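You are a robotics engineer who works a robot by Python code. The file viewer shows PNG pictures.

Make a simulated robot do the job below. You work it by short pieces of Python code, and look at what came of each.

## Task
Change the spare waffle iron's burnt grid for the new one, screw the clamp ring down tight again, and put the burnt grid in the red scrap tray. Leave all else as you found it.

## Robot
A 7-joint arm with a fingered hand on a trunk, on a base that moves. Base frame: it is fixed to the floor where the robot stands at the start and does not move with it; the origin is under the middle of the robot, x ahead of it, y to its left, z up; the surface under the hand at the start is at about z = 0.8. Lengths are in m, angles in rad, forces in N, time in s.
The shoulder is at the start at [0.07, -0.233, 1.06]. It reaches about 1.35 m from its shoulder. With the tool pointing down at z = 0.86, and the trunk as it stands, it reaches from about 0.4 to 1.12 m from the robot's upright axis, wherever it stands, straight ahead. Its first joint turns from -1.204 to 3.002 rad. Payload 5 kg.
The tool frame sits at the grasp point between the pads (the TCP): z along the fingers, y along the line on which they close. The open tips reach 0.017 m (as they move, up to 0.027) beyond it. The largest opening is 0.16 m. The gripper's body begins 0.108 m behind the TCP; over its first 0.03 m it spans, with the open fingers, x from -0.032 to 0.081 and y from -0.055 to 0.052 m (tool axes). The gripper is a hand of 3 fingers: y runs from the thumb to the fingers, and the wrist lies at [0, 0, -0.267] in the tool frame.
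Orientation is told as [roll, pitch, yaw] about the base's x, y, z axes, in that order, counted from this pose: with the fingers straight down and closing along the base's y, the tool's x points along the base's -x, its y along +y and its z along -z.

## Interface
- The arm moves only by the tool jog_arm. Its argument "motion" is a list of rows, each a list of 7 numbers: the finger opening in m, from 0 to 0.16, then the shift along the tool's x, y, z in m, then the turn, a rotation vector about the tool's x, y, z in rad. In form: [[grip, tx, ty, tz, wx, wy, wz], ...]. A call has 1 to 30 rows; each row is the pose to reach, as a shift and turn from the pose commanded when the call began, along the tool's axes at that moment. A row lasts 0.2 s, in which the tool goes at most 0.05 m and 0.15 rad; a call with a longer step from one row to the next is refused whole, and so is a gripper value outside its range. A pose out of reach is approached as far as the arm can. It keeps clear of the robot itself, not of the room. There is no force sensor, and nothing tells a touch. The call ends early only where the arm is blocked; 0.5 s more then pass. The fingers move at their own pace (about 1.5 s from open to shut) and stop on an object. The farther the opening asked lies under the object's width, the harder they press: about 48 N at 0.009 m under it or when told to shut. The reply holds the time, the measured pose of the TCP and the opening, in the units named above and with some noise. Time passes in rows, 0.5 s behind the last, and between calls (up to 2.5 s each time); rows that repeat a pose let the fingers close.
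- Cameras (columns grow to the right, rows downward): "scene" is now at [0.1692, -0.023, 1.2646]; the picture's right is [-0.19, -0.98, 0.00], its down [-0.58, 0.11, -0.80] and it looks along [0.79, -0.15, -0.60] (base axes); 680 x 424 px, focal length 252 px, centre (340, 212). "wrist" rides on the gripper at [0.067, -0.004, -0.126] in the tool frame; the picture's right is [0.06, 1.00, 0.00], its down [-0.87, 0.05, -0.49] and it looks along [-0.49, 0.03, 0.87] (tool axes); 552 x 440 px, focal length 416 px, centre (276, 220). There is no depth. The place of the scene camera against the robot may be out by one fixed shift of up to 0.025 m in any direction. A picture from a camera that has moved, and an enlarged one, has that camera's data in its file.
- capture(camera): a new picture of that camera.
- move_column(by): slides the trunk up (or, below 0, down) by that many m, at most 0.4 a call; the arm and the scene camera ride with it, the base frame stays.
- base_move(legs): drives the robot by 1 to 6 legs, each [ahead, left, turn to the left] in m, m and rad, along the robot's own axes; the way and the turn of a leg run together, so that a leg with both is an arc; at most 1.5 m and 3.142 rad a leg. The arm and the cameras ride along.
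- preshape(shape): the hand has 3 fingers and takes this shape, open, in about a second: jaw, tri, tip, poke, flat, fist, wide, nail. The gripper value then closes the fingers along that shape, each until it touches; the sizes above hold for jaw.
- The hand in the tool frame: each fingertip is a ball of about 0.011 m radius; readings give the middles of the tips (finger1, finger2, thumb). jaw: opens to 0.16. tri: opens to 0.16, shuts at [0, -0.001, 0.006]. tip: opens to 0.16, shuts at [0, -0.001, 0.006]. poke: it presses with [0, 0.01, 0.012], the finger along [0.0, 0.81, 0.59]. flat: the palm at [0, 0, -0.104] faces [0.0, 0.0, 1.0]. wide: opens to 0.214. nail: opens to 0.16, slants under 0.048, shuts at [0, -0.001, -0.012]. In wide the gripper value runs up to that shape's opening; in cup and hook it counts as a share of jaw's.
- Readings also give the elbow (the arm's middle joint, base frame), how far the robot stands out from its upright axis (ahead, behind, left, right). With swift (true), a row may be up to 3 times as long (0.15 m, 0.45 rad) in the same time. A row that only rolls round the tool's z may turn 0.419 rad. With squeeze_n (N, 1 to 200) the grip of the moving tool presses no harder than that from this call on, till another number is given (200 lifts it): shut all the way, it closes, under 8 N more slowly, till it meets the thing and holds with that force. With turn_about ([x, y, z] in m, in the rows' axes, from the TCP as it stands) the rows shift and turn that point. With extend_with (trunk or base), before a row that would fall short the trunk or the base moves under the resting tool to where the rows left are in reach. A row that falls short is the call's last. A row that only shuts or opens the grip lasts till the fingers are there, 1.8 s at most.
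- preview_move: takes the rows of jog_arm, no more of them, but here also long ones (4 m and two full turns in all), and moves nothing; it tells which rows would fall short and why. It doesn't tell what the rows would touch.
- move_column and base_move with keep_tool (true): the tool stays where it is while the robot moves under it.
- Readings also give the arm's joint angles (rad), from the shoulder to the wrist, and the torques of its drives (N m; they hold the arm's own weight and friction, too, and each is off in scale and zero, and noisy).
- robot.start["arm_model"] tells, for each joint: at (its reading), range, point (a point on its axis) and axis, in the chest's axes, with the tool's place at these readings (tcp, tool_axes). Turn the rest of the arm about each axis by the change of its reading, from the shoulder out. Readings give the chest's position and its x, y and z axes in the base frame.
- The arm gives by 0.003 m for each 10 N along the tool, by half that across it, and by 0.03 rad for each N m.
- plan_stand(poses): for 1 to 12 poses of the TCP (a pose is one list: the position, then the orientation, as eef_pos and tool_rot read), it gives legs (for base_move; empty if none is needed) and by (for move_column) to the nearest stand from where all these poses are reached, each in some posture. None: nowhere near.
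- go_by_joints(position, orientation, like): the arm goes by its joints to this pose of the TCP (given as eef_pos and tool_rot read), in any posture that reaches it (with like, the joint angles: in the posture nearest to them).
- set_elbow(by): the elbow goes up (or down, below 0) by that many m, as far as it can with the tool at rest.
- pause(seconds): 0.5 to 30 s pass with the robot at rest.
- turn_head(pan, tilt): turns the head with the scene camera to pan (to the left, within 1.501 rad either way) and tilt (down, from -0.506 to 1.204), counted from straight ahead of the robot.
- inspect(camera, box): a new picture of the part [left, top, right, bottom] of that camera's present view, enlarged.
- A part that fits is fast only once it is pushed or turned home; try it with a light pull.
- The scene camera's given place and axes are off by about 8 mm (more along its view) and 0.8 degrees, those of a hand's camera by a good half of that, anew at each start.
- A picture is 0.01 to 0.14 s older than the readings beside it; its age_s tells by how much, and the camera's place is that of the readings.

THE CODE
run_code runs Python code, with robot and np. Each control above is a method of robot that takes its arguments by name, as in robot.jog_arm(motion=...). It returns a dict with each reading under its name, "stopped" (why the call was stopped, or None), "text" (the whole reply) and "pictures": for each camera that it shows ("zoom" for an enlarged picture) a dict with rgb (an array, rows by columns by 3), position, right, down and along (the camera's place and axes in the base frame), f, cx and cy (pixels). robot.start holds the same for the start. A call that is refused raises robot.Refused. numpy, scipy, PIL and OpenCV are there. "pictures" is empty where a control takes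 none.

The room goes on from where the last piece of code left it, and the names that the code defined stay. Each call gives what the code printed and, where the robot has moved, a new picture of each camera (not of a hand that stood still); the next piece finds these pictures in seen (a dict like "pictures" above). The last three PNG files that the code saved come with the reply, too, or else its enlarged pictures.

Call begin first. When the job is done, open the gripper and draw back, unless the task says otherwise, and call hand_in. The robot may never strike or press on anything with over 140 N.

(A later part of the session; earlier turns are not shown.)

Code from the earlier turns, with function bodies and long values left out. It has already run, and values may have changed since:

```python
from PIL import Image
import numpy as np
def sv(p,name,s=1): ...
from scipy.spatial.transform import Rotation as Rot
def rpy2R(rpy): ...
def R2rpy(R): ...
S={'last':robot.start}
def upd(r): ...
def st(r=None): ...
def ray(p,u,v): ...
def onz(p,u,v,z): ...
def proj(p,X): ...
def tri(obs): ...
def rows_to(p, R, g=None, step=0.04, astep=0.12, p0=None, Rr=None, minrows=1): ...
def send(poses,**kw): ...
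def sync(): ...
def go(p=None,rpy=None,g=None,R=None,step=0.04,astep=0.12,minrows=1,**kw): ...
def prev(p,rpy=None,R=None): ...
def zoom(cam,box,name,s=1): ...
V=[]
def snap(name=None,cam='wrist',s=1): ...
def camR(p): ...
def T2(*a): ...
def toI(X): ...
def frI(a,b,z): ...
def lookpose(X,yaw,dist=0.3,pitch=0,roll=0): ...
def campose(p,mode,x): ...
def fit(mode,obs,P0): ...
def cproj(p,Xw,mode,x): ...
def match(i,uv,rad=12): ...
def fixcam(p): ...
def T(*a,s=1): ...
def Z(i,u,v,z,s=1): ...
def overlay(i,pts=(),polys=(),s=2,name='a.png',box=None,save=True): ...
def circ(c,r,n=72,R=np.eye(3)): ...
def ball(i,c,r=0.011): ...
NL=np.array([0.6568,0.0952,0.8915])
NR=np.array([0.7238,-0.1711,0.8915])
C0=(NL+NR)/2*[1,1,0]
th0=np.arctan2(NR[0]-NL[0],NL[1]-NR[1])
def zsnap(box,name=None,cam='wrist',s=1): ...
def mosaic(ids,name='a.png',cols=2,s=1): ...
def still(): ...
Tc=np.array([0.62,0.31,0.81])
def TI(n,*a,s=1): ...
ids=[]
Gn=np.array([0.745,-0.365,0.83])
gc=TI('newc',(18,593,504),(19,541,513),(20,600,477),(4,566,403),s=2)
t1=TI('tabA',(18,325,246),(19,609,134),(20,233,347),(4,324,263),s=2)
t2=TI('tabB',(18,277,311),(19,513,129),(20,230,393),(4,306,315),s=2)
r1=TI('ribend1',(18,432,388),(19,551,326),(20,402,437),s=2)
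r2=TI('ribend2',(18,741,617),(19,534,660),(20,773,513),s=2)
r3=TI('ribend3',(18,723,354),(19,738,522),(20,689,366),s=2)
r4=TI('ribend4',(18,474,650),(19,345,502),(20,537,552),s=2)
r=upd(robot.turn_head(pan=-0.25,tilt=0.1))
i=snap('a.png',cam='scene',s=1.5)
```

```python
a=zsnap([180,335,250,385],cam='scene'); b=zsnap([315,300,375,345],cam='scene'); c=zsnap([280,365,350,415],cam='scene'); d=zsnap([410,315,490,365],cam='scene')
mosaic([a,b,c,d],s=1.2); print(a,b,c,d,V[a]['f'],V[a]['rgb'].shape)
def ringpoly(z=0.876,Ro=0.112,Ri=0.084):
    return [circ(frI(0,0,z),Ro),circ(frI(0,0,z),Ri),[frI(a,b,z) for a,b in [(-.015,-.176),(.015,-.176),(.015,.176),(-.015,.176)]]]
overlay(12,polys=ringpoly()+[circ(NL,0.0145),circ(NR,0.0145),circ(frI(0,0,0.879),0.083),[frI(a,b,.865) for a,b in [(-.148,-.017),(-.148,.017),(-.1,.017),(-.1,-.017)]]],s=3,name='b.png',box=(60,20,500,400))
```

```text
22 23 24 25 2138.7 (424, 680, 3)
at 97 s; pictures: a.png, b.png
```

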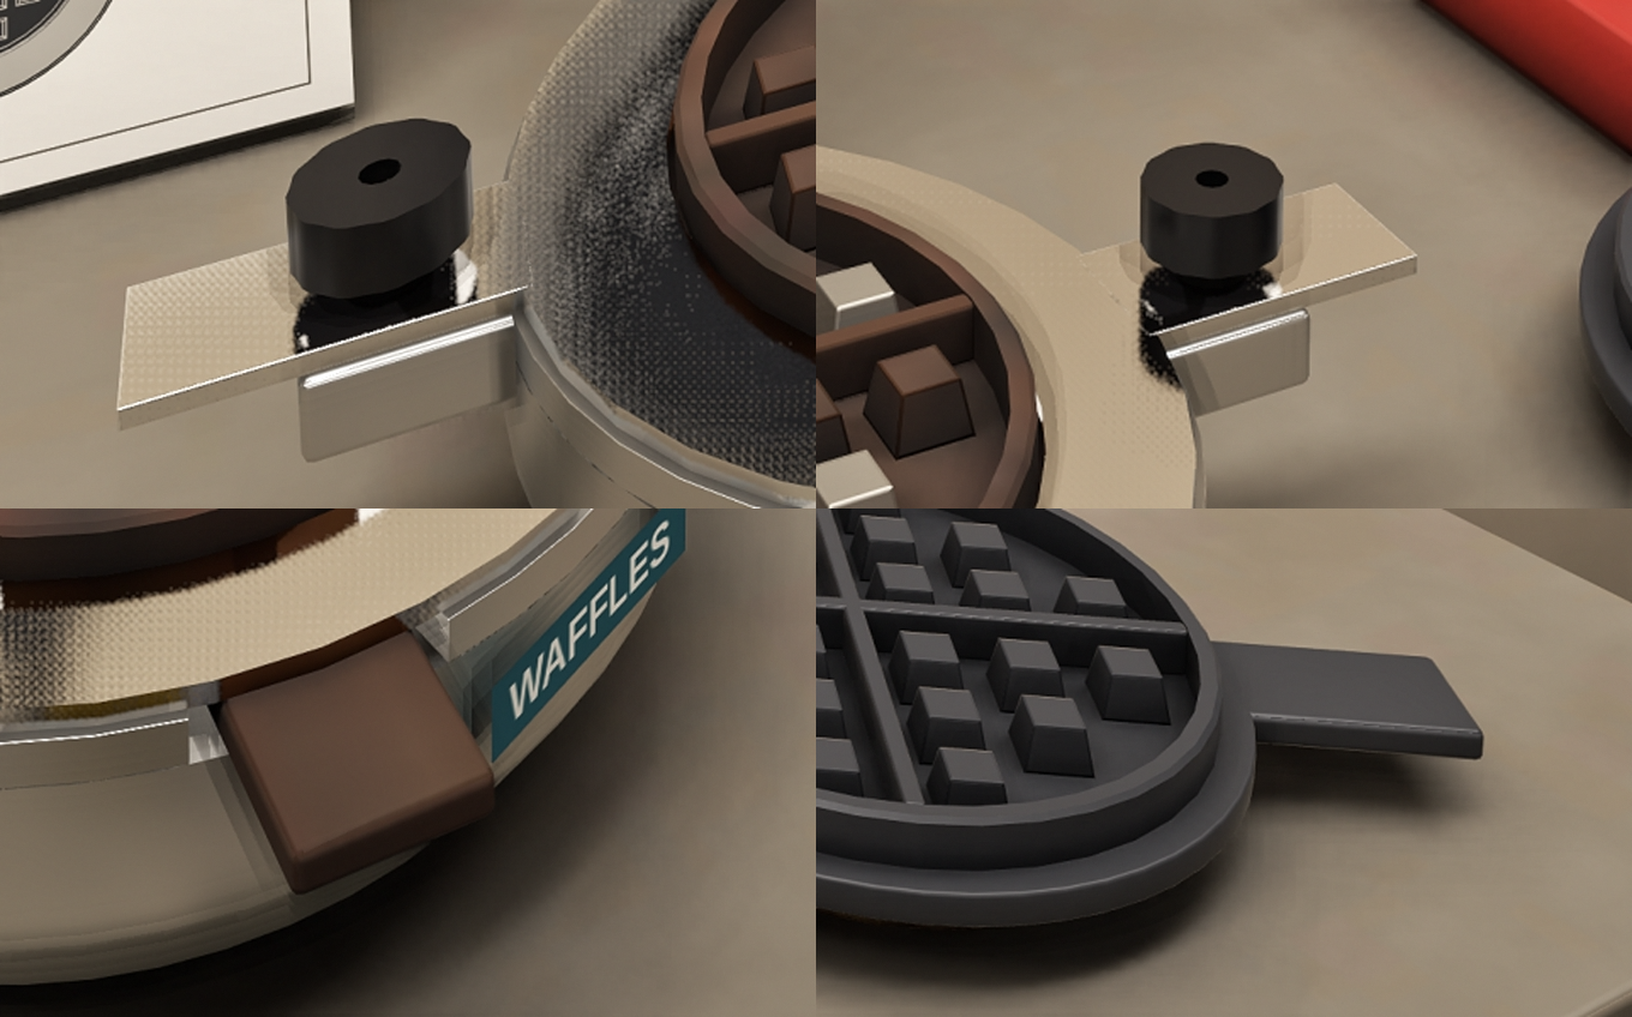

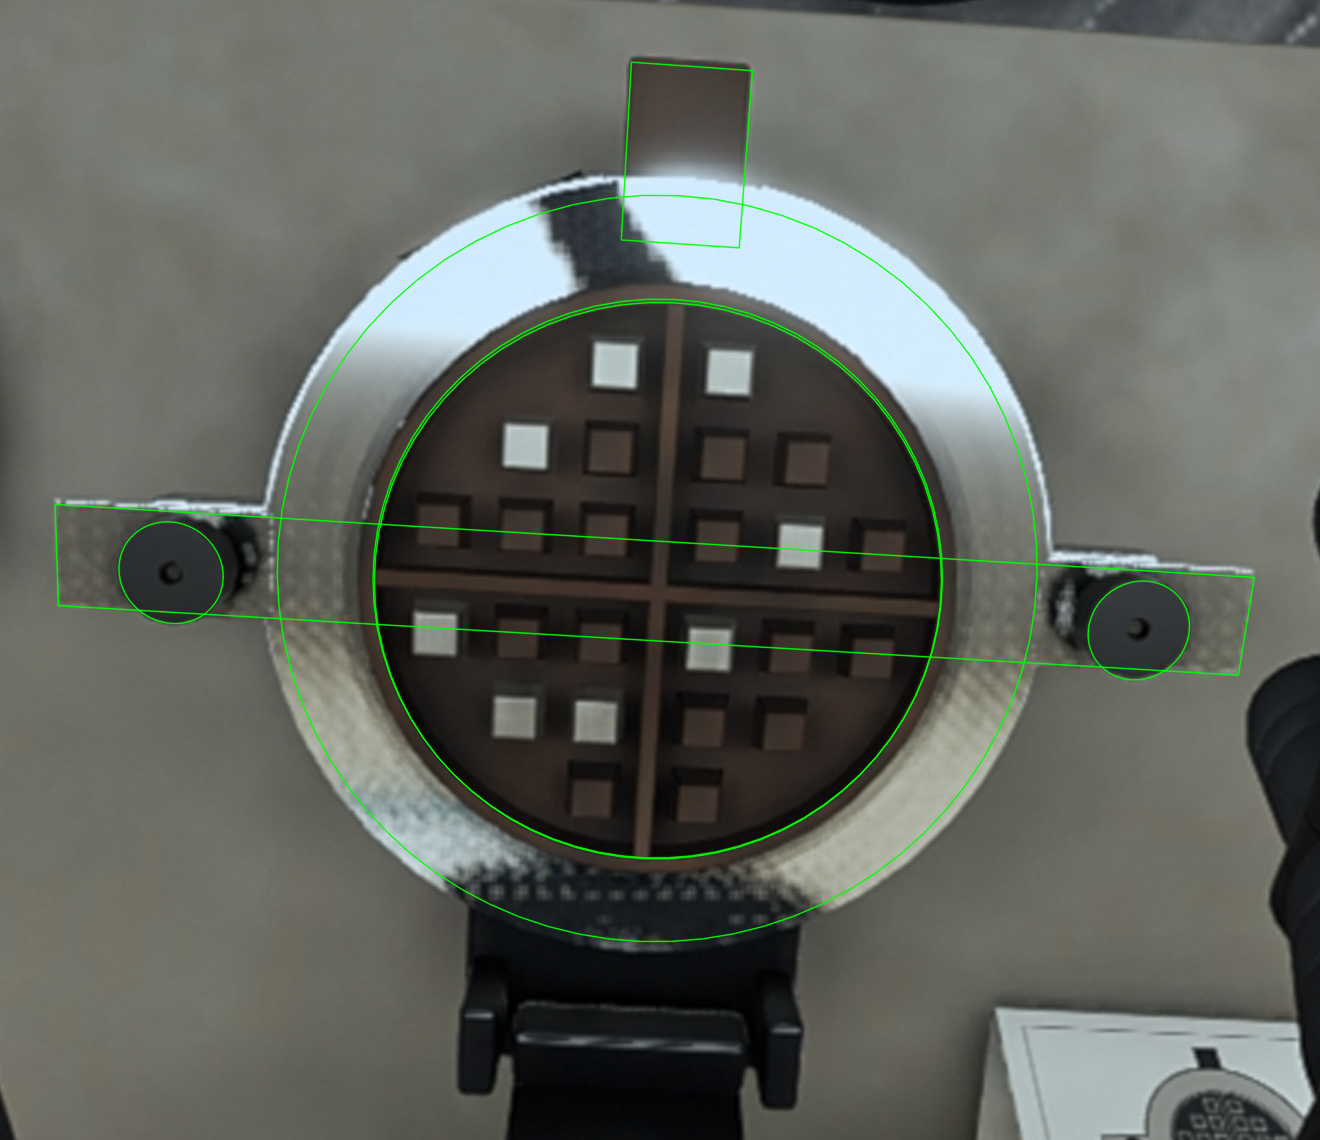

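```python
r=upd(robot.move_column(by=0.16,keep_tool=True)); st(); print(r['chest position']); sync()
upd(robot.turn_head(pan=0.0,tilt=0.65))
def meas():
    r=S['last']; return np.array(r['eef_pos']),rpy2R(r['tool_rot'])
def goto(p=None,R=None,rpy=None,g=None,tol=0.0005,it=3,step=0.04,astep=0.12,**kw):
    # free-air move, closed loop on the measured pose
    pm,Rm=meas()
    p=pm if p is None else np.array(p,float)
    if R is None: R=Rm if rpy is None else rpy2R(rpy)
    for k in range(it):
        sync()
        r=go(p,R=R,g=g,step=step,astep=astep,**kw)
        if r['stopped']: return r
        pm,Rm=meas()
        if np.linalg.norm(pm-p)<tol and np.linalg.norm(Rot.from_matrix(Rm.T@R).as_rotvec())<0.003: break
    return r
def err(p,R):
    pm,Rm=meas(); return (pm-p).round(4),Rot.from_matrix(Rm@R.T).as_rotvec().round(3)
ids=[]
p,R=lookpose(frI(0,0.145,0.875),th0,0.26,0.51); print(toI(p))
prev(p,R=R)
goto(p+[0,0,0.05],R); goto(p,R); print(err(p,R)); st()
a=snap(); b=zsnap([196,160,356,280],'a.png',s=2); print(a,b)
```

```text
t 100.3 pos [0.5469, -0.2407, 1.1006] rot [-0.004, -0.003, 0.026] open 0.1597 stop None 
  q [2.744, 0.716, -2.238, 2.21, -1.257, 0.766, 1.295] tq [17.81, -19.35, 12.96, -20.17, -0.4, -0.54, -0.14] elbow [0.2643, -0.5805, 1.5059]
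[0.0022, -0.0043, 1.1068]
[-0.00379841  0.1412      0.99193491]
every row is in reach
fingertips at the last pose, as now bent (base frame): [[0.613, 0.181, 0.994], [0.638, 0.188, 0.98], [0.671, 0.008, 0.989]]
(array([ 0.0013,  0.    , -0.0012]), array([ 0.008, -0.001, -0.   ]))
t 107.5 pos [0.6535, 0.0981, 0.9907] rot [0.008, 0.507, 0.25] open 0.1597 stop None 
  q [2.299, -0.059, -2.251, 1.515, -1.203, 1.239, 1.059] tq [32.58, 5.31, 10.56, -19.18, -1.0, -0.15, -0.03] elbow [0.5056, -0.1711, 1.4628]
26 27
at 108 s; pictures: scene, wrist, a.png
```

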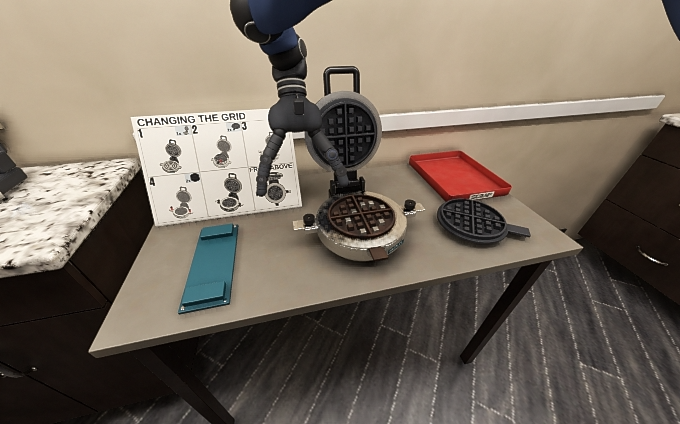

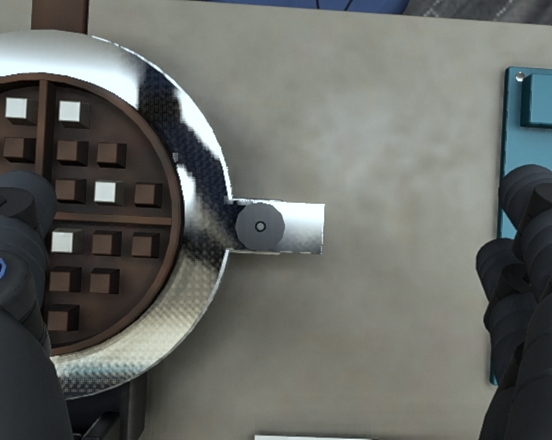

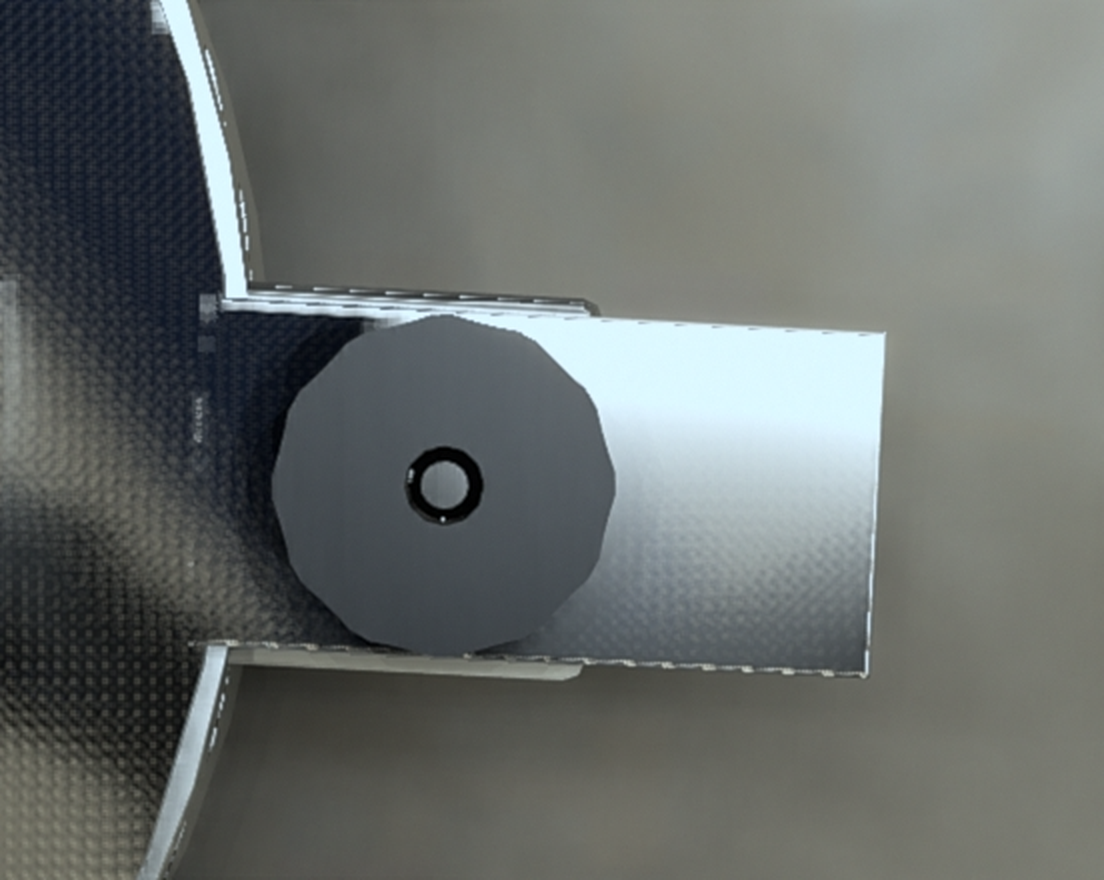

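```python
for n,(u,v,z) in dict(nut=(444,485,.8915),nutedge=(616,485,.8915),e1=(885,333,.874),e2=(868,677,.874),e3=(225,303,.874),e4=(210,645,.874),l1=(599,302,.87),l2=(580,681,.87),bo=(265,285,.87)).items():
    print(n,toI(Z(27,u,v,z,2)).round(4))
TI('earL1',(16,143/2,513/2),(17,273/2,166/2),(13,(1030-552),(473-440)),(2,715/2,256/2),(27,885/2,333/2))
TI('nutL',(27,222,242.5),(2,635/2,317/2),(9,469,241),(10,952-552,334),(12,439,670-440),(13,993-552,544-440),(14,1405-1104,489-440),(15,470,1125-880),(17,126/2,118/2))
def Ryaw(y): return rpy2R([0,0,y])
R=Ryaw(th0)
goto(NL+[0,0,0.10],R,g=0.046); 
goto(NL+[0,0,0.03]-R@[0,0.002,0],R); st(); print(S['last']['fingertips'],S['last'].get('joints allow a turn about the tool\'s z of'))
i=snap(); 
overlay(i,pts=[NL],polys=[circ(NL,0.015)],s=2)
```

```text
nut [-0.0012  0.1349  0.8915]
nutedge [-0.002   0.1498  0.8915]
e1 [-0.0173  0.1751  0.874 ]
e2 [0.0148 0.1752 0.874 ]
e3 [-0.0167  0.1137  0.874 ]
e4 [0.0149 0.114  0.874 ]
l1 [-0.0189  0.1485  0.87  ]
l2 [0.0168 0.1486 0.87  ]
bo [-0.0188  0.1171  0.87  ]
earL1 [0.6302 0.1286 0.8741] I: [-0.0176  0.1762  0.8741] 6.2
nutL [0.6562 0.0941 0.8926] I: [-0.0009  0.1364  0.8926] 7.9
t 113.7 pos [0.657, 0.093, 0.9213] rot [0.0, 0.002, 0.249] open 0.0453 stop None 
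  q [2.253, 0.161, -2.053, 1.899, -1.016, 0.524, 1.471] tq [31.44, 0.06, 15.52, -17.09, -0.43, -0.77, 0.03] elbow [0.5137, -0.2891, 1.4461]
[[0.0156, 0.0337, 0.0056], [-0.015, 0.033, 0.0062], [-0.0003, -0.0342, 0.005]] [1.571, -4.712]
at 114 s; pictures: scene, wrist, a.png
```

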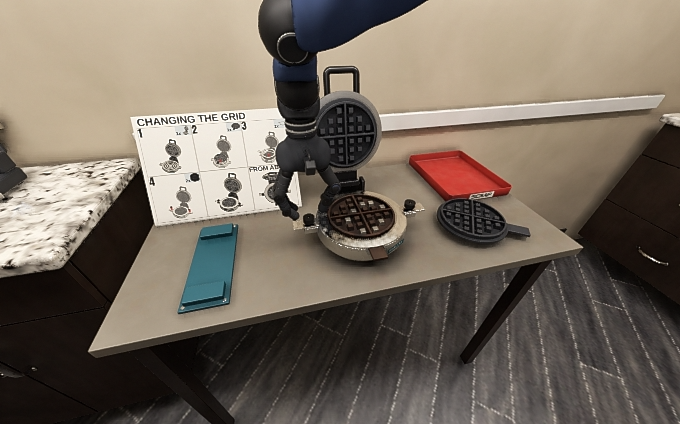

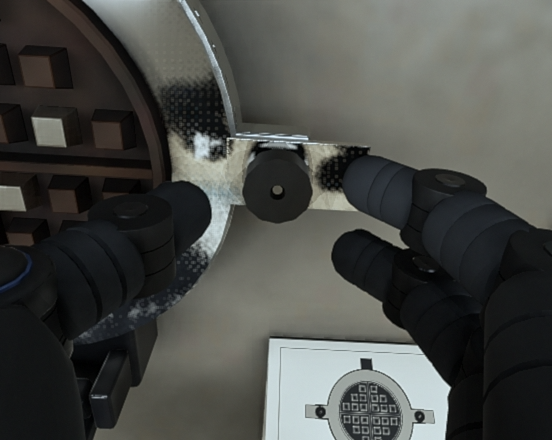

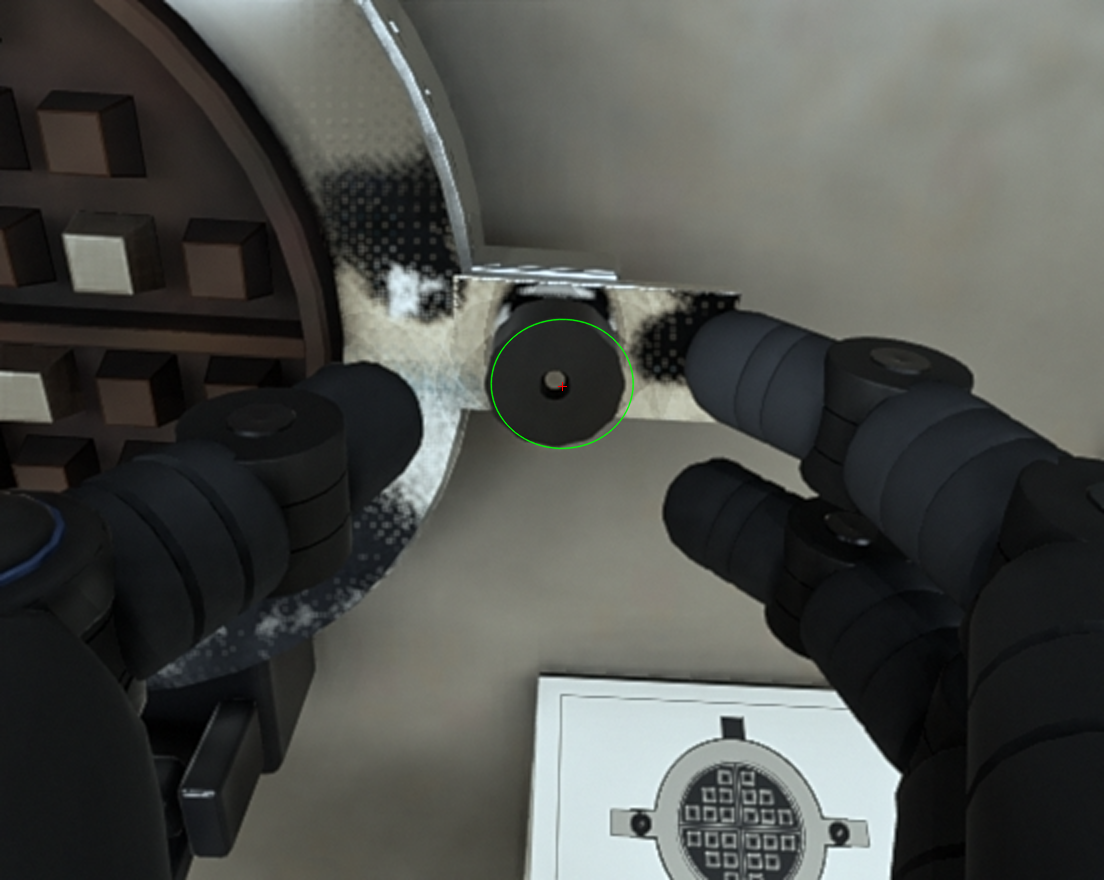

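```python
def zat(Xw,half=40):
    p=dict(V[0]); p['eef'],p['Rt']=meas(); u,v=proj(fixcam(p),Xw)
    return zsnap([int(u-half*1.25),int(v-half),int(u+half*1.25),int(v+half)])
def roll_to(yaw_from,yaw_to,g=None,step=0.35,dz=0,about=None,**kw):
    # roll about the tool's own z from the commanded pose; yaw up = CCW from above
    n=int(np.ceil(abs(yaw_to-yaw_from)/step)); g=S['g'] if g is None else g
    poses=[]
    for k in range(1,n+1):
        Rk=S['R']@Rot.from_rotvec([0,0,-(yaw_to-yaw_from)*k/n]).as_matrix()
        pk=S['p']+[0,0,dz*k/n]
        if about is not None: pk=pk+S['R']@about-Rk@about
        poses.append((pk,Rk,g))
    return send(poses,**kw)
ids=[zat(NL)]
sync(); roll_to(0.25,1.8); st(); ids.append(zat(NL))
sync(); roll_to(1.8,-1.2); st(); ids.append(zat(NL))
print(ids); mosaic(ids,cols=3); print(V[ids[0]]['f'],V[ids[0]]['cx'],V[ids[0]]['cy'],V[ids[0]]['along'],V[i]['along'])
```

```text
t 115.4 pos [0.6566, 0.0934, 0.921] rot [0.004, 0.001, 1.799] open 0.0453 stop None 
  q [2.381, 0.084, -2.225, 1.913, -0.782, 0.588, -0.003] tq [27.51, 1.89, 11.32, -18.05, -0.31, -0.61, 0.03] elbow [0.474, -0.2494, 1.5032]
t 117.6 pos [0.6567, 0.0931, 0.9208] rot [0.001, 0.0, -1.209] open 0.0453 stop None 
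  q [2.14, 0.202, -1.908, 1.883, -1.194, 0.457, 2.883] tq [32.53, -0.97, 16.7, -14.93, -0.29, -0.5, -0.07] elbow [0.5437, -0.3107, 1.3957]
[29, 30, 31]
2288.3 248.5 368.5 [ 0.4676  0.1516 -0.8709] [ 0.4676  0.1516 -0.8709]
at 118 s; pictures: scene, wrist, a.png
```

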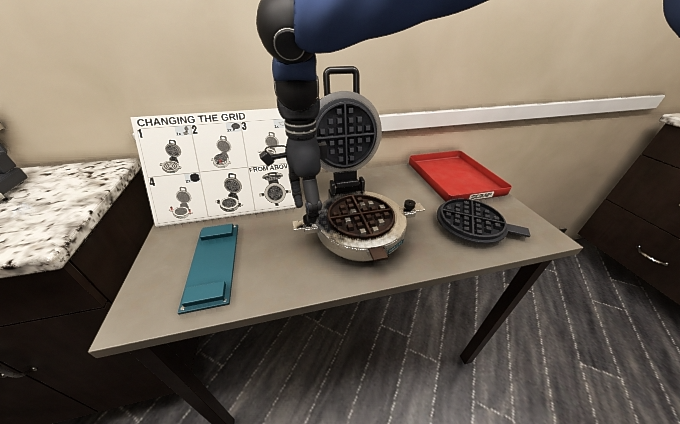

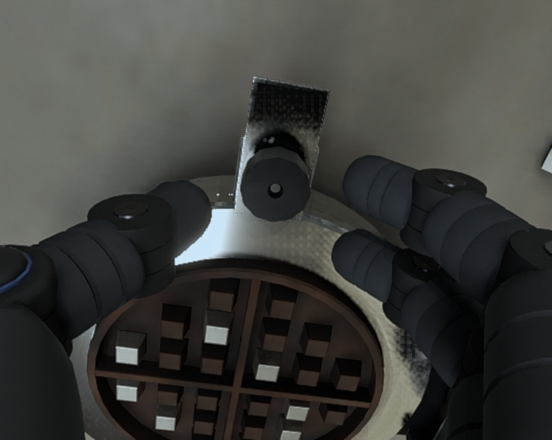

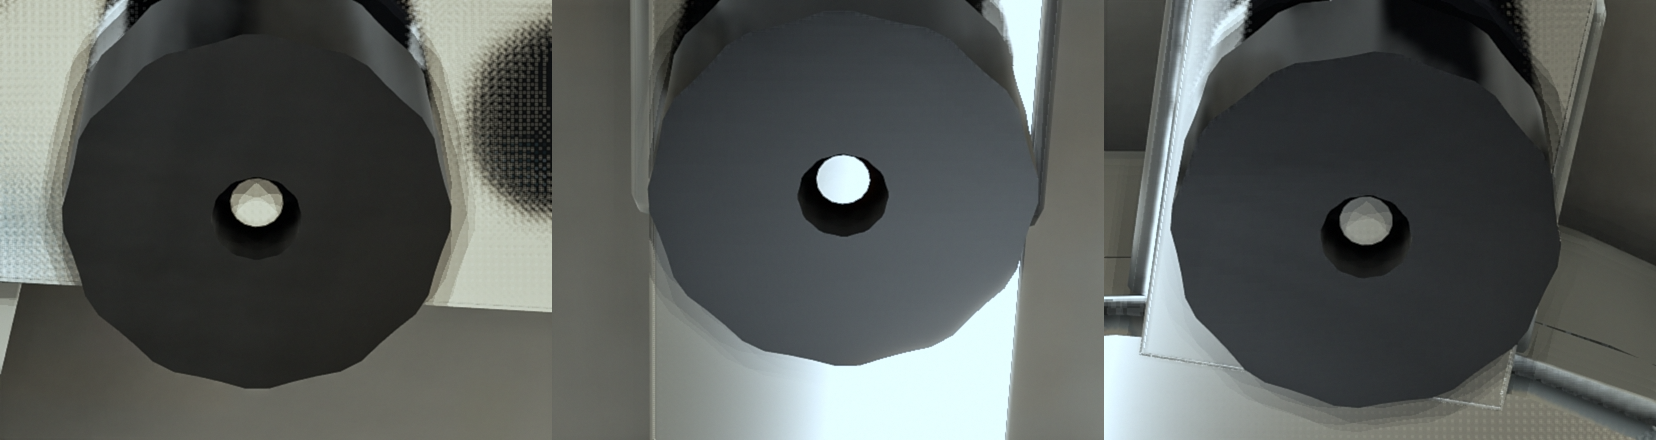

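```python
NL2=TI('nutL',(29,257,218),(30,843-552,195),(31,1366-1104,236))
TI('stud',(29,257,202),(30,843-552,179),(31,1366-1104,220))
print(np.linalg.norm(Z(29,63,213,NL2[2])-Z(29,451,213,NL2[2])))
NLw=NL2.copy()
R=Ryaw(-1.2)
def nutpose(N,R,dz=0.0025,off=0.002): return np.array(N)+[0,0,dz]-R@[0,off,0]
goto(nutpose(NLw,R),R,step=0.01); st(); print(err(nutpose(NLw,R),R))
a=snap()
sync(); r=go(g=0.0,squeeze_n=15); st(); print(r['fingertips'])
r=go(g=0.0,squeeze_n=45,minrows=3); st(); print(r['fingertips'])
b=snap(); c=zsnap([280,195,340,235],cam='scene')
mosaic([a,b,c],cols=3)
```

```text
nutL [0.6565 0.0934 0.8912] I: [-7.000e-04  1.356e-01  8.912e-01] 7.7
stud [0.6565 0.0934 0.8883] I: [-7.000e-04  1.356e-01  8.883e-01] 7.6
0.02984578002473481
t 119.8 pos [0.652, 0.0922, 0.895] rot [-0.005, 0.003, -1.199] open 0.0453 stop None 
  q [2.103, 0.202, -1.916, 1.897, -1.185, 0.422, 2.883] tq [33.0, -1.13, 17.15, -14.12, -0.32, -0.65, -0.08] elbow [0.5578, -0.3125, 1.382]
(array([-0.0026, -0.0005,  0.0013]), array([0.001, 0.006, 0.001]))
t 121.6 pos [0.6523, 0.0918, 0.8947] rot [-0.005, 0.003, -1.199] open 0.0178 stop None 
  q [2.103, 0.202, -1.916, 1.897, -1.183, 0.422, 2.885] tq [32.71, -1.47, 17.14, -13.09, -0.05, -0.52, -0.03] elbow [0.5576, -0.3141, 1.3814]
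[[0.0152, 0.0187, 0.0065], [-0.0149, 0.0186, 0.0054], [-0.0002, -0.0186, 0.0044]]
t 122.8 pos [0.6532, 0.0921, 0.8934] rot [-0.003, 0.003, -1.199] open 0.0176 stop None 
  q [2.103, 0.204, -1.916, 1.899, -1.183, 0.419, 2.885] tq [35.6, -1.08, 19.74, -18.72, -0.52, -1.41, -0.11] elbow [0.5576, -0.3141, 1.3814]
[[0.0147, 0.0176, 0.0062], [-0.0151, 0.0176, 0.0056], [0.0001, -0.0181, 0.0036]]
at 123 s; pictures: scene, wrist
```

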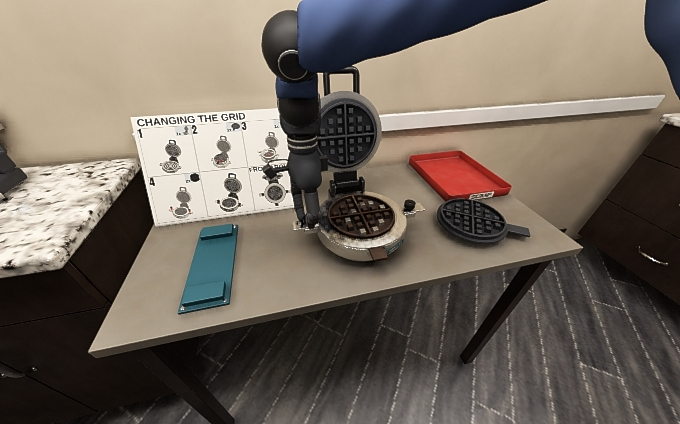

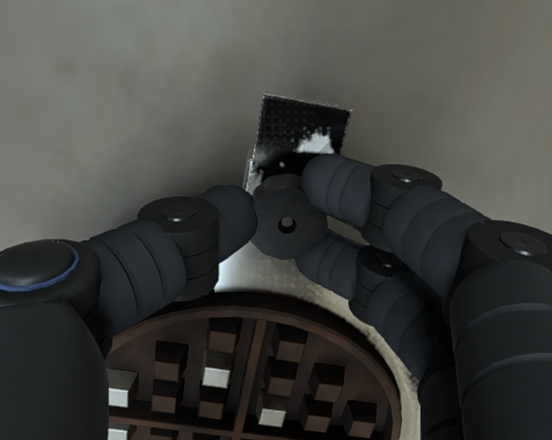

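```python
ib=zat(NLw,60)
p=V[ib]; tips=np.array(S['last']['fingertips'])
im1=overlay(ib,polys=[ball(ib,p['eef']+p['Rt']@t) for t in tips]+[circ(NLw,0.015)],s=2,save=False)
Image.fromarray(im1).save('d.png')
c=zsnap([280,195,340,235],'e.png',cam='scene',s=1.5)
```

```text
at 123 s; pictures: d.png, e.png
```

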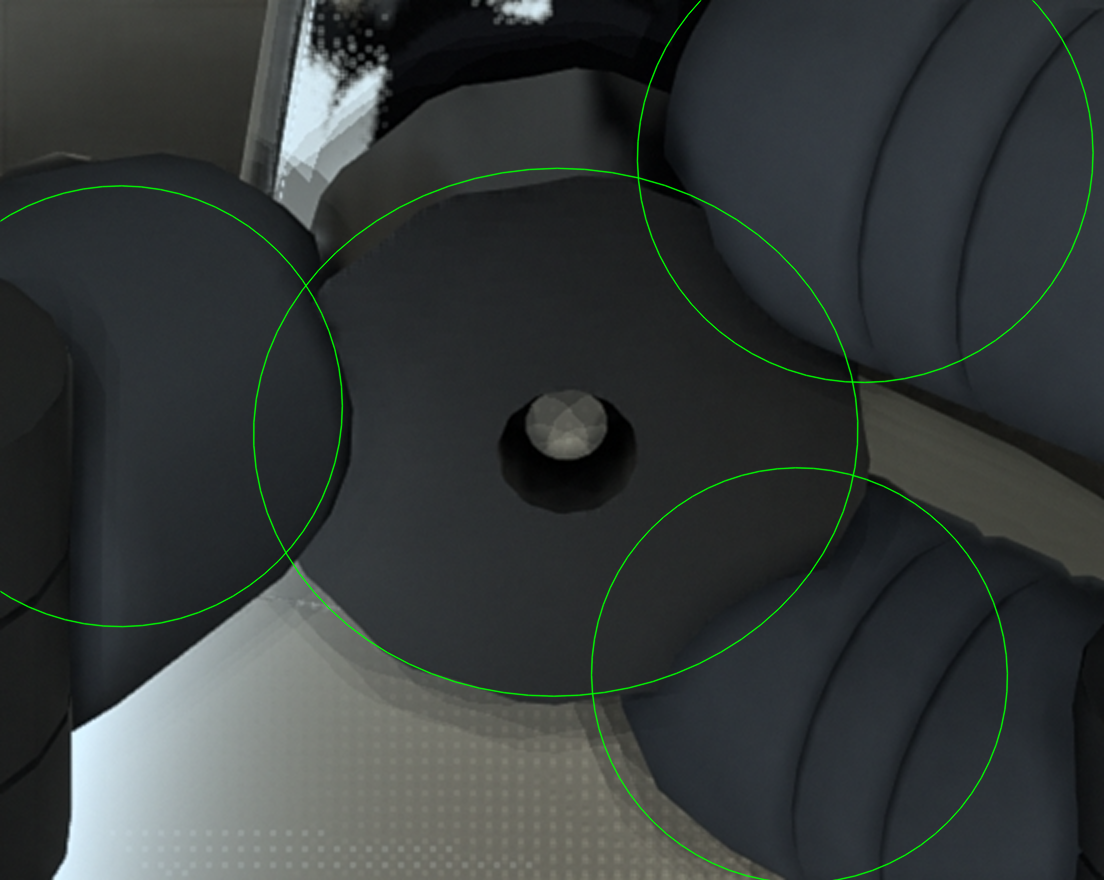

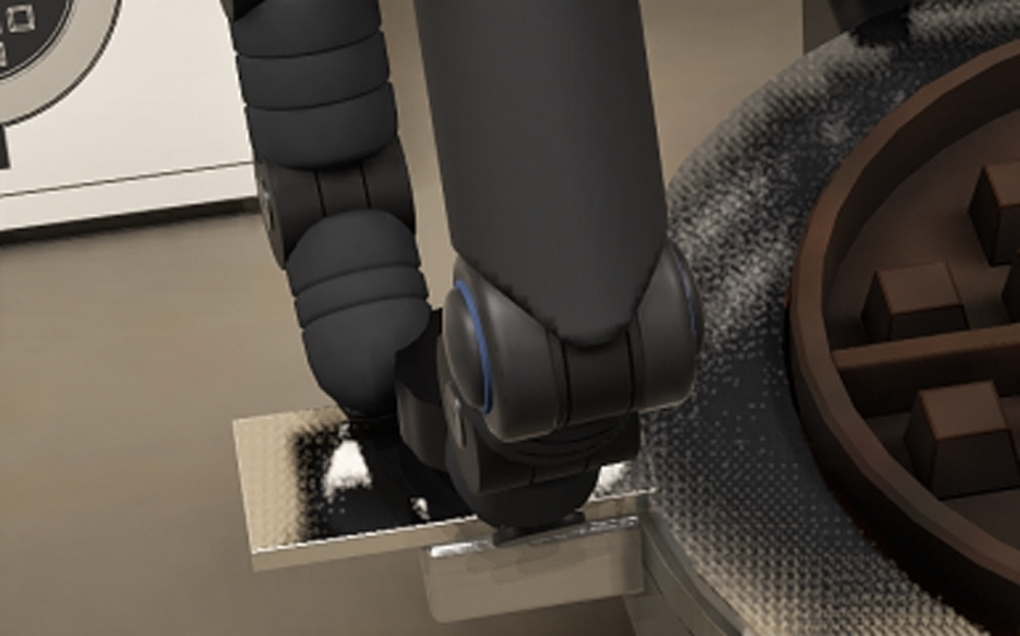

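```python
Nm=Z(ib,568,450,NLw[2],2); pm,Rm=meas(); ab=Rm.T@(Nm-pm); print(Nm,ab)
ab[2]=0
yaw=-1.2
def brief(r=None):
    r=r or S['last']; pm,Rm=meas()
    print('t',r['time'],'pos',r['eef_pos'],'rot',r['tool_rot'],'op',r['opening'],'q7',r['joint angles'][6],'tq',r['joint torques'],r['stopped'] or '')
ids=[ib]
for k in range(5):
    r=roll_to(yaw,yaw+0.1,about=ab); yaw+=0.1; brief(); 
    if r['stopped']: break
print(r['fingertips'])
ids.append(zat(NLw,60)); mosaic(ids,'f.png')
```

```text
[0.65718594 0.09338251 0.8912    ] [-0.00025976  0.0041861   0.00218668]
t 123.4 pos [0.6533, 0.0917, 0.8935] rot [0.0, 0.005, -1.099] op 0.0177 q7 2.791 tq [35.52, 1.38, 19.72, -18.91, -0.43, -1.33, 0.02] 
t 124.2 pos [0.6542, 0.0916, 0.8924] rot [-0.003, 0.003, -0.996] op 0.0177 q7 2.69 tq [35.16, 0.82, 18.43, -15.99, -1.01, -0.7, 0.02] 
t 124.7 pos [0.6543, 0.0912, 0.8924] rot [0.0, 0.004, -0.899] op 0.0177 q7 2.594 tq [35.37, -0.22, 19.57, -15.71, -1.23, -0.52, -0.22] 
t 125.7 pos [0.6535, 0.0914, 0.8927] rot [0.001, 0.004, -0.801] op 0.0177 q7 2.501 tq [35.39, -0.87, 21.13, -15.32, -0.29, -0.08, -0.06] 
t 126.3 pos [0.6539, 0.0911, 0.8926] rot [0.005, 0.005, -0.694] op 0.0177 q7 2.396 tq [35.5, -0.55, 19.53, -16.39, 0.56, -0.33, -0.17] 
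[[0.0147, 0.0176, 0.0062], [-0.0152, 0.0181, 0.0049], [-0.0002, -0.0175, 0.0048]]
at 126 s; pictures: scene, wrist, f.png
```

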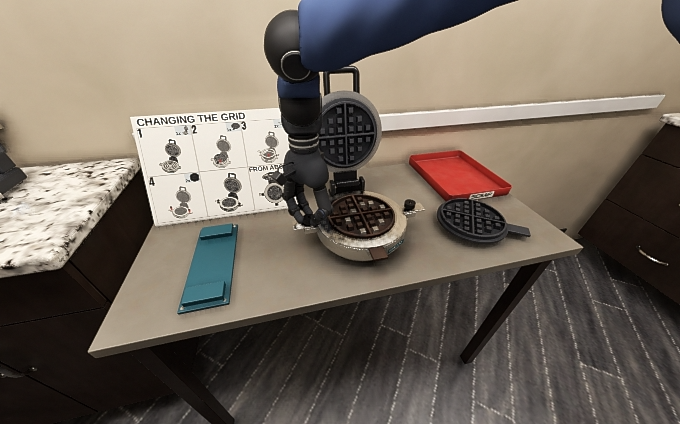

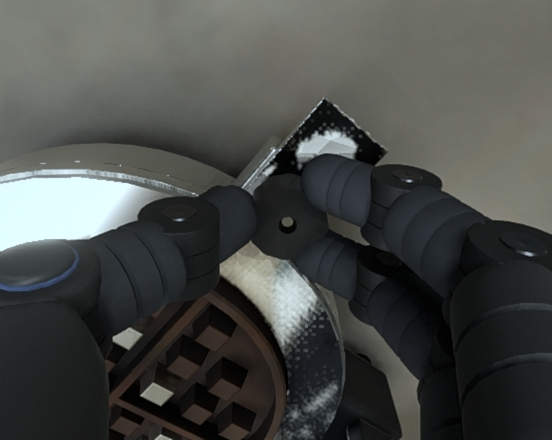

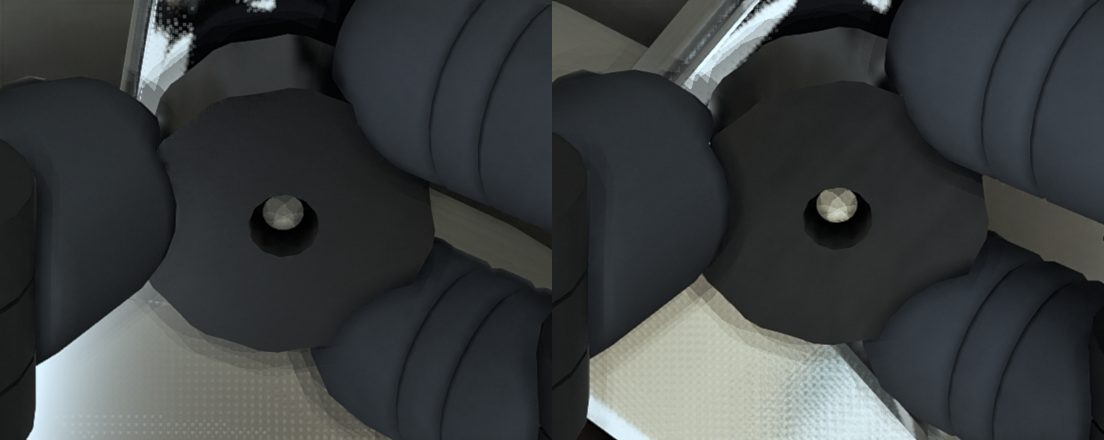

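```python
ids=[]
r=roll_to(yaw,yaw+0.26,about=ab); yaw+=0.26; brief(); ids.append(zat(NLw,60))
for k in range(3):
    r=roll_to(yaw,yaw+0.8,about=ab,step=0.2,dz=0.0002); yaw+=0.8; brief(); ids.append(zat(NLw,60))
    pm,Rm=meas(); print('  nut xy',(pm+Rm@ab).round(4),r['fingertips'])
    if r['stopped']: break
mosaic(ids,'f.png'); print(ids,yaw)
```

```text
t 126.8 pos [0.6546, 0.0897, 0.8936] rot [0.002, 0.007, -0.438] op 0.0177 q7 2.142 tq [35.8, -0.43, 20.23, -16.16, -0.43, -0.21, 0.05] 
t 128.0 pos [0.6575, 0.0891, 0.8932] rot [0.007, 0.007, 0.364] op 0.0175 q7 1.36 tq [33.4, -0.71, 18.46, -15.97, 0.51, -0.03, 0.07] 
  nut xy [0.6563 0.0931 0.8932] [[0.0147, 0.0176, 0.0062], [-0.0151, 0.018, 0.0055], [-0.0002, -0.0175, 0.0048]]
t 129.1 pos [0.66, 0.0921, 0.8938] rot [0.008, -0.001, 1.168] op 0.0176 q7 0.59 tq [34.6, 3.1, 16.0, -22.12, -0.55, -1.13, 0.07] 
  nut xy [0.6563 0.094  0.8938] [[0.0147, 0.0176, 0.0062], [-0.0144, 0.0184, 0.0058], [-0.0002, -0.0175, 0.0048]]
t 130.2 pos [0.6611, 0.0949, 0.8937] rot [0.004, -0.002, 1.966] op 0.0176 q7 -0.159 tq [34.52, 5.49, 12.29, -22.32, -1.61, -0.74, -0.01] 
  nut xy [0.6571 0.0935 0.8937] [[0.0147, 0.0176, 0.0062], [-0.0144, 0.0184, 0.0058], [-0.0002, -0.0175, 0.0048]]
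[38, 39, 40, 41] 1.9600000000000002
at 130 s; pictures: scene, wrist, f.png
```

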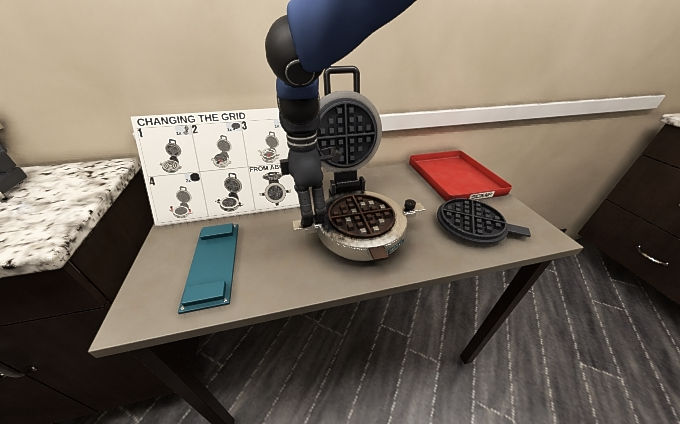

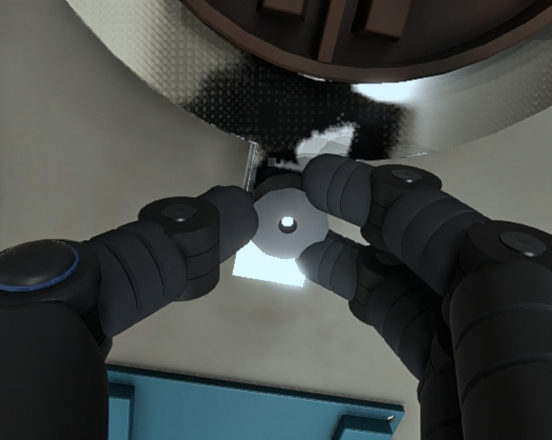

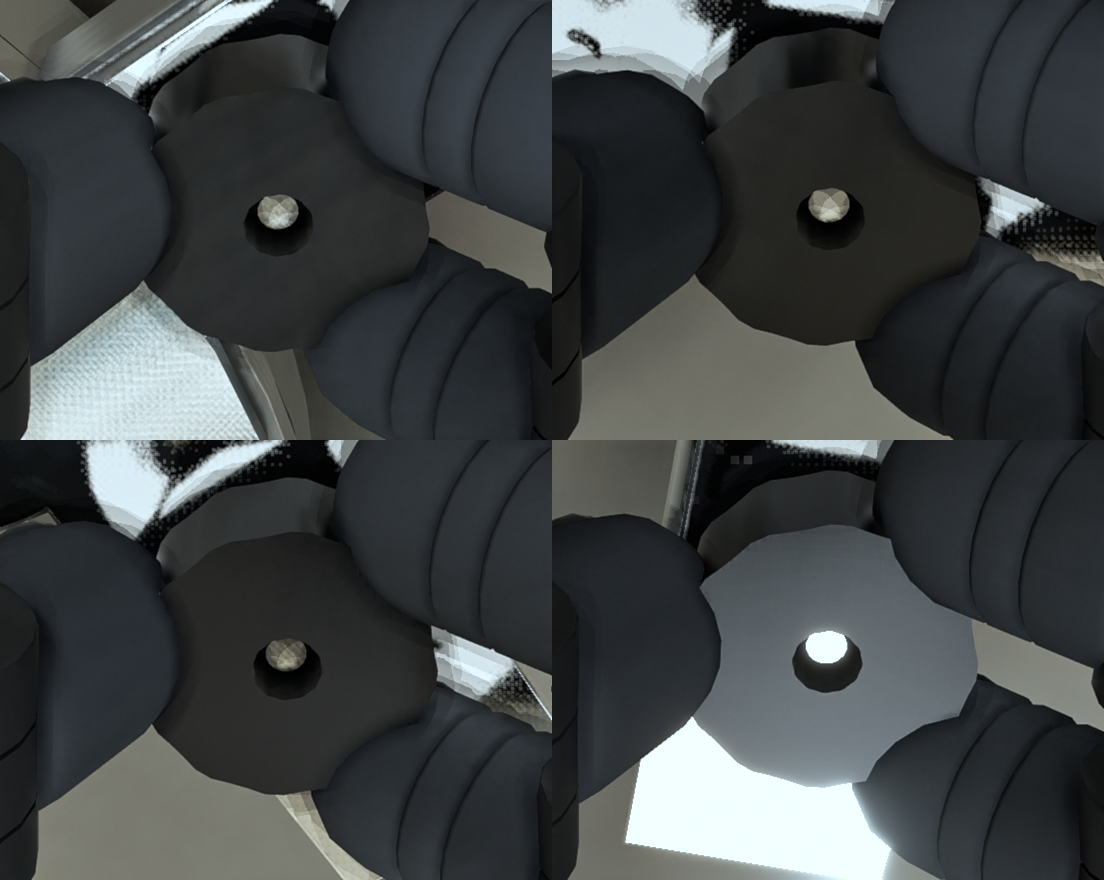

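```python
ids=[]
for k in range(3):
    r=roll_to(yaw,yaw+0.85,about=ab,step=0.22,dz=0.0002); yaw+=0.85; brief(); 
    pm,Rm=meas(); print('  nut xy',(pm+Rm@ab).round(4),r['fingertips'],r['joint angles'])
    if r['stopped']: break
    if k==1: ids.append(snap(cam='scene'))
ids.append(zat(NLw,60))
go(S['p']+[0,0,0.002],minrows=2); brief(); ids.append(zat(NLw,60))
go(S['p']-[0,0,0.002],minrows=2); brief()
mosaic(ids,'f.png'); print(ids,yaw)
```

```text
t 131.3 pos [0.6586, 0.0976, 0.8942] rot [0.006, -0.004, 2.811] op 0.0176 q7 -1.0 tq [33.73, 6.03, 12.52, -21.31, -0.73, -0.83, 0.0] 
  nut xy [0.657  0.0937 0.8942] [[0.0147, 0.0176, 0.0062], [-0.0155, 0.0178, 0.0046], [-0.0002, -0.0175, 0.0048]] [2.361, 0.058, -2.257, 1.911, -0.742, 0.562, -1.0]
t 132.4 pos [0.6552, 0.0978, 0.8951] rot [0.0, -0.002, -2.617] op 0.0176 q7 -1.847 tq [33.42, 5.96, 11.46, -22.98, -1.77, -1.06, -0.02] 
  nut xy [0.6571 0.094  0.8951] [[0.0147, 0.0176, 0.0062], [-0.0155, 0.0178, 0.0046], [0.0001, -0.0187, 0.0036]] [2.367, 0.059, -2.258, 1.923, -0.733, 0.555, -1.847]
t 133.6 pos [0.6529, 0.0949, 0.8947] rot [0.0, -0.001, -1.76] op 0.0176 q7 -2.674 tq [32.41, 7.25, 9.09, -20.27, -1.71, -0.47, 0.13] 
  nut xy [0.657  0.0939 0.8947] [[0.0147, 0.0176, 0.0062], [-0.0155, 0.0178, 0.0046], [0.0005, -0.0174, 0.0044]] [2.405, 0.035, -2.307, 1.937, -0.66, 0.564, -2.674]
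t 134.0 pos [0.653, 0.0949, 0.8949] rot [0.0, -0.001, -1.76] op 0.0174 q7 -2.674 tq [33.09, 5.0, 11.95, -22.78, -1.04, -0.56, -0.13] 
t 134.5 pos [0.653, 0.0949, 0.8948] rot [-0.001, 0.0, -1.764] op 0.0174 q7 -2.67 tq [33.58, 6.83, 9.16, -21.81, -1.95, -0.54, -0.02] 
[42, 43, 44] 4.51
at 135 s; pictures: scene, wrist, f.png
```

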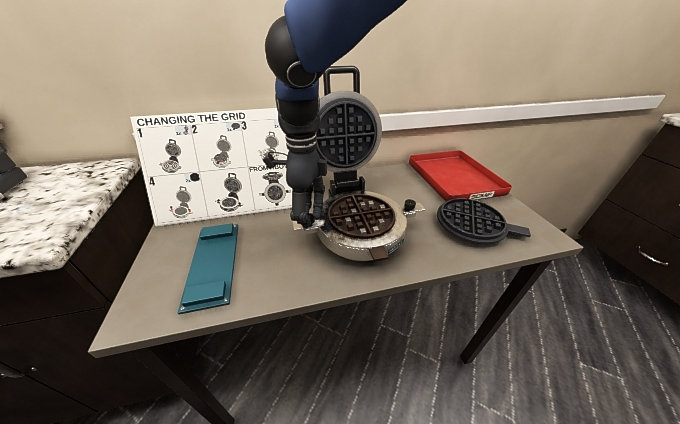

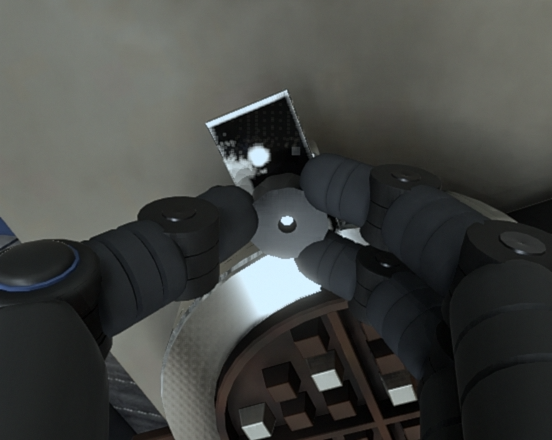

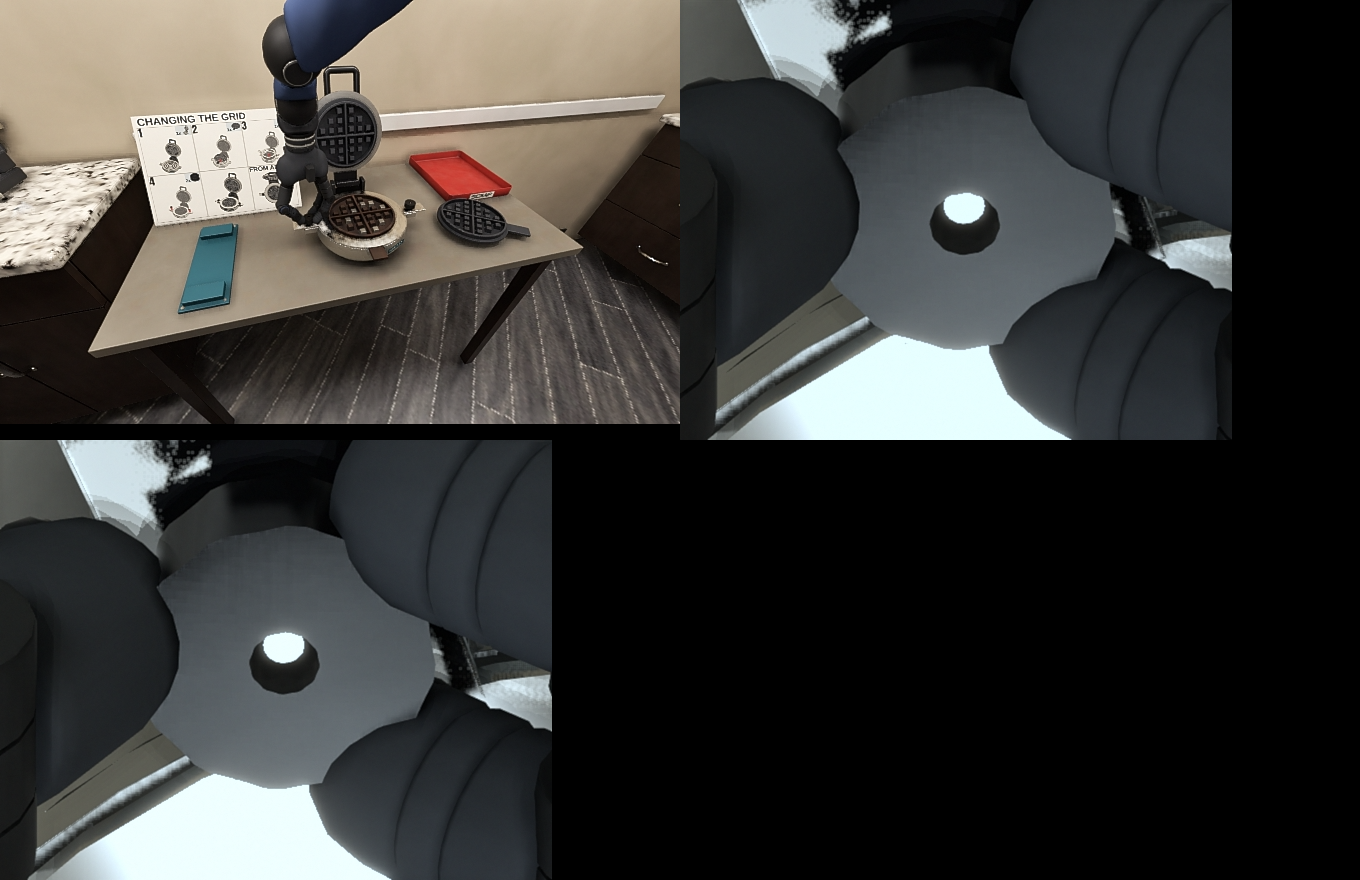

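```python
AB=np.array([0,0.0038,0.])
NUT={'xy':np.array([0.6569,0.0936]),'z':0.8912+0.0009,'turn':5.71,'yaw':4.51}
def wantp(R,dz=0.0025): return np.r_[NUT['xy'],NUT['z']+dz]-R@AB
def correct(gain=0.7,dz=0.0025):
    pm,Rm=meas(); e=wantp(Rm,dz)-pm
    if np.linalg.norm(e)>0.0007: go(S['p']+gain*e)
    pm,Rm=meas(); return (wantp(Rm,dz)-pm).round(4)
def rewind(y1):
    go(g=0.044,minrows=2)
    r=roll_to(NUT['yaw'],y1,about=AB,step=0.14 if False else 0.3); NUT['yaw']=y1
    return r
def unscrew(y0=-1.2,y1=4.55,sq=30,pitch=0.001,pull=0.003):
    r=rewind(y0)
    if r['stopped']: return 'stop'
    e=correct()
    r=go(g=0.0,squeeze_n=sq); r=go(minrows=1); op=r['opening']
    z0=meas()[0][2]
    dz=pitch*(y1-y0)/2/np.pi
    r=roll_to(y0,y1,about=AB,step=0.25,dz=dz); NUT['yaw']=y1; NUT['z']+=dz; NUT['turn']+=y1-y0
    if r['stopped']: return 'stop'
    pm,Rm=meas(); z1=pm[2]; xy=(pm+Rm@AB)[:2]
    go(S['p']+[0,0,pull],minrows=3); z2=meas()[0][2]
    i=zat(np.r_[NUT['xy'],NUT['z']],60)
    print('turns %.2f'%(NUT['turn']/2/np.pi),'e',e,'op',op,'z',z0,z1,z2,'xy',xy.round(4),'q7',r['joint angles'][6],'img',i)
    if z2-z1>0.0018: return 'free'
    go(S['p']-[0,0,pull],minrows=2)
    return i
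ids=[]
for k in range(3):
    o=unscrew(); ids.append(len(V)-1)
    if isinstance(o,str): print(o); break
mosaic(ids,'f.png',cols=3,s=0.8)
```

```text
turns 1.82 e [ 0.0008 -0.0006  0.0005] op 0.0187 z 0.8938 0.8942 0.8947 xy [0.6574 0.094 ] q7 -2.714 img 45
turns 2.74 e [ 0.001   0.0001 -0.0021] op 0.0207 z 0.8957 0.8966 0.8971 xy [0.6562 0.0949] q7 -2.71 img 46
turns 3.65 e [ 0.0006 -0.0008 -0.0005] op 0.0193 z 0.8961 0.8966 0.8971 xy [0.6573 0.0962] q7 -2.723 img 47
at 181 s; pictures: scene, wrist, f.png
```

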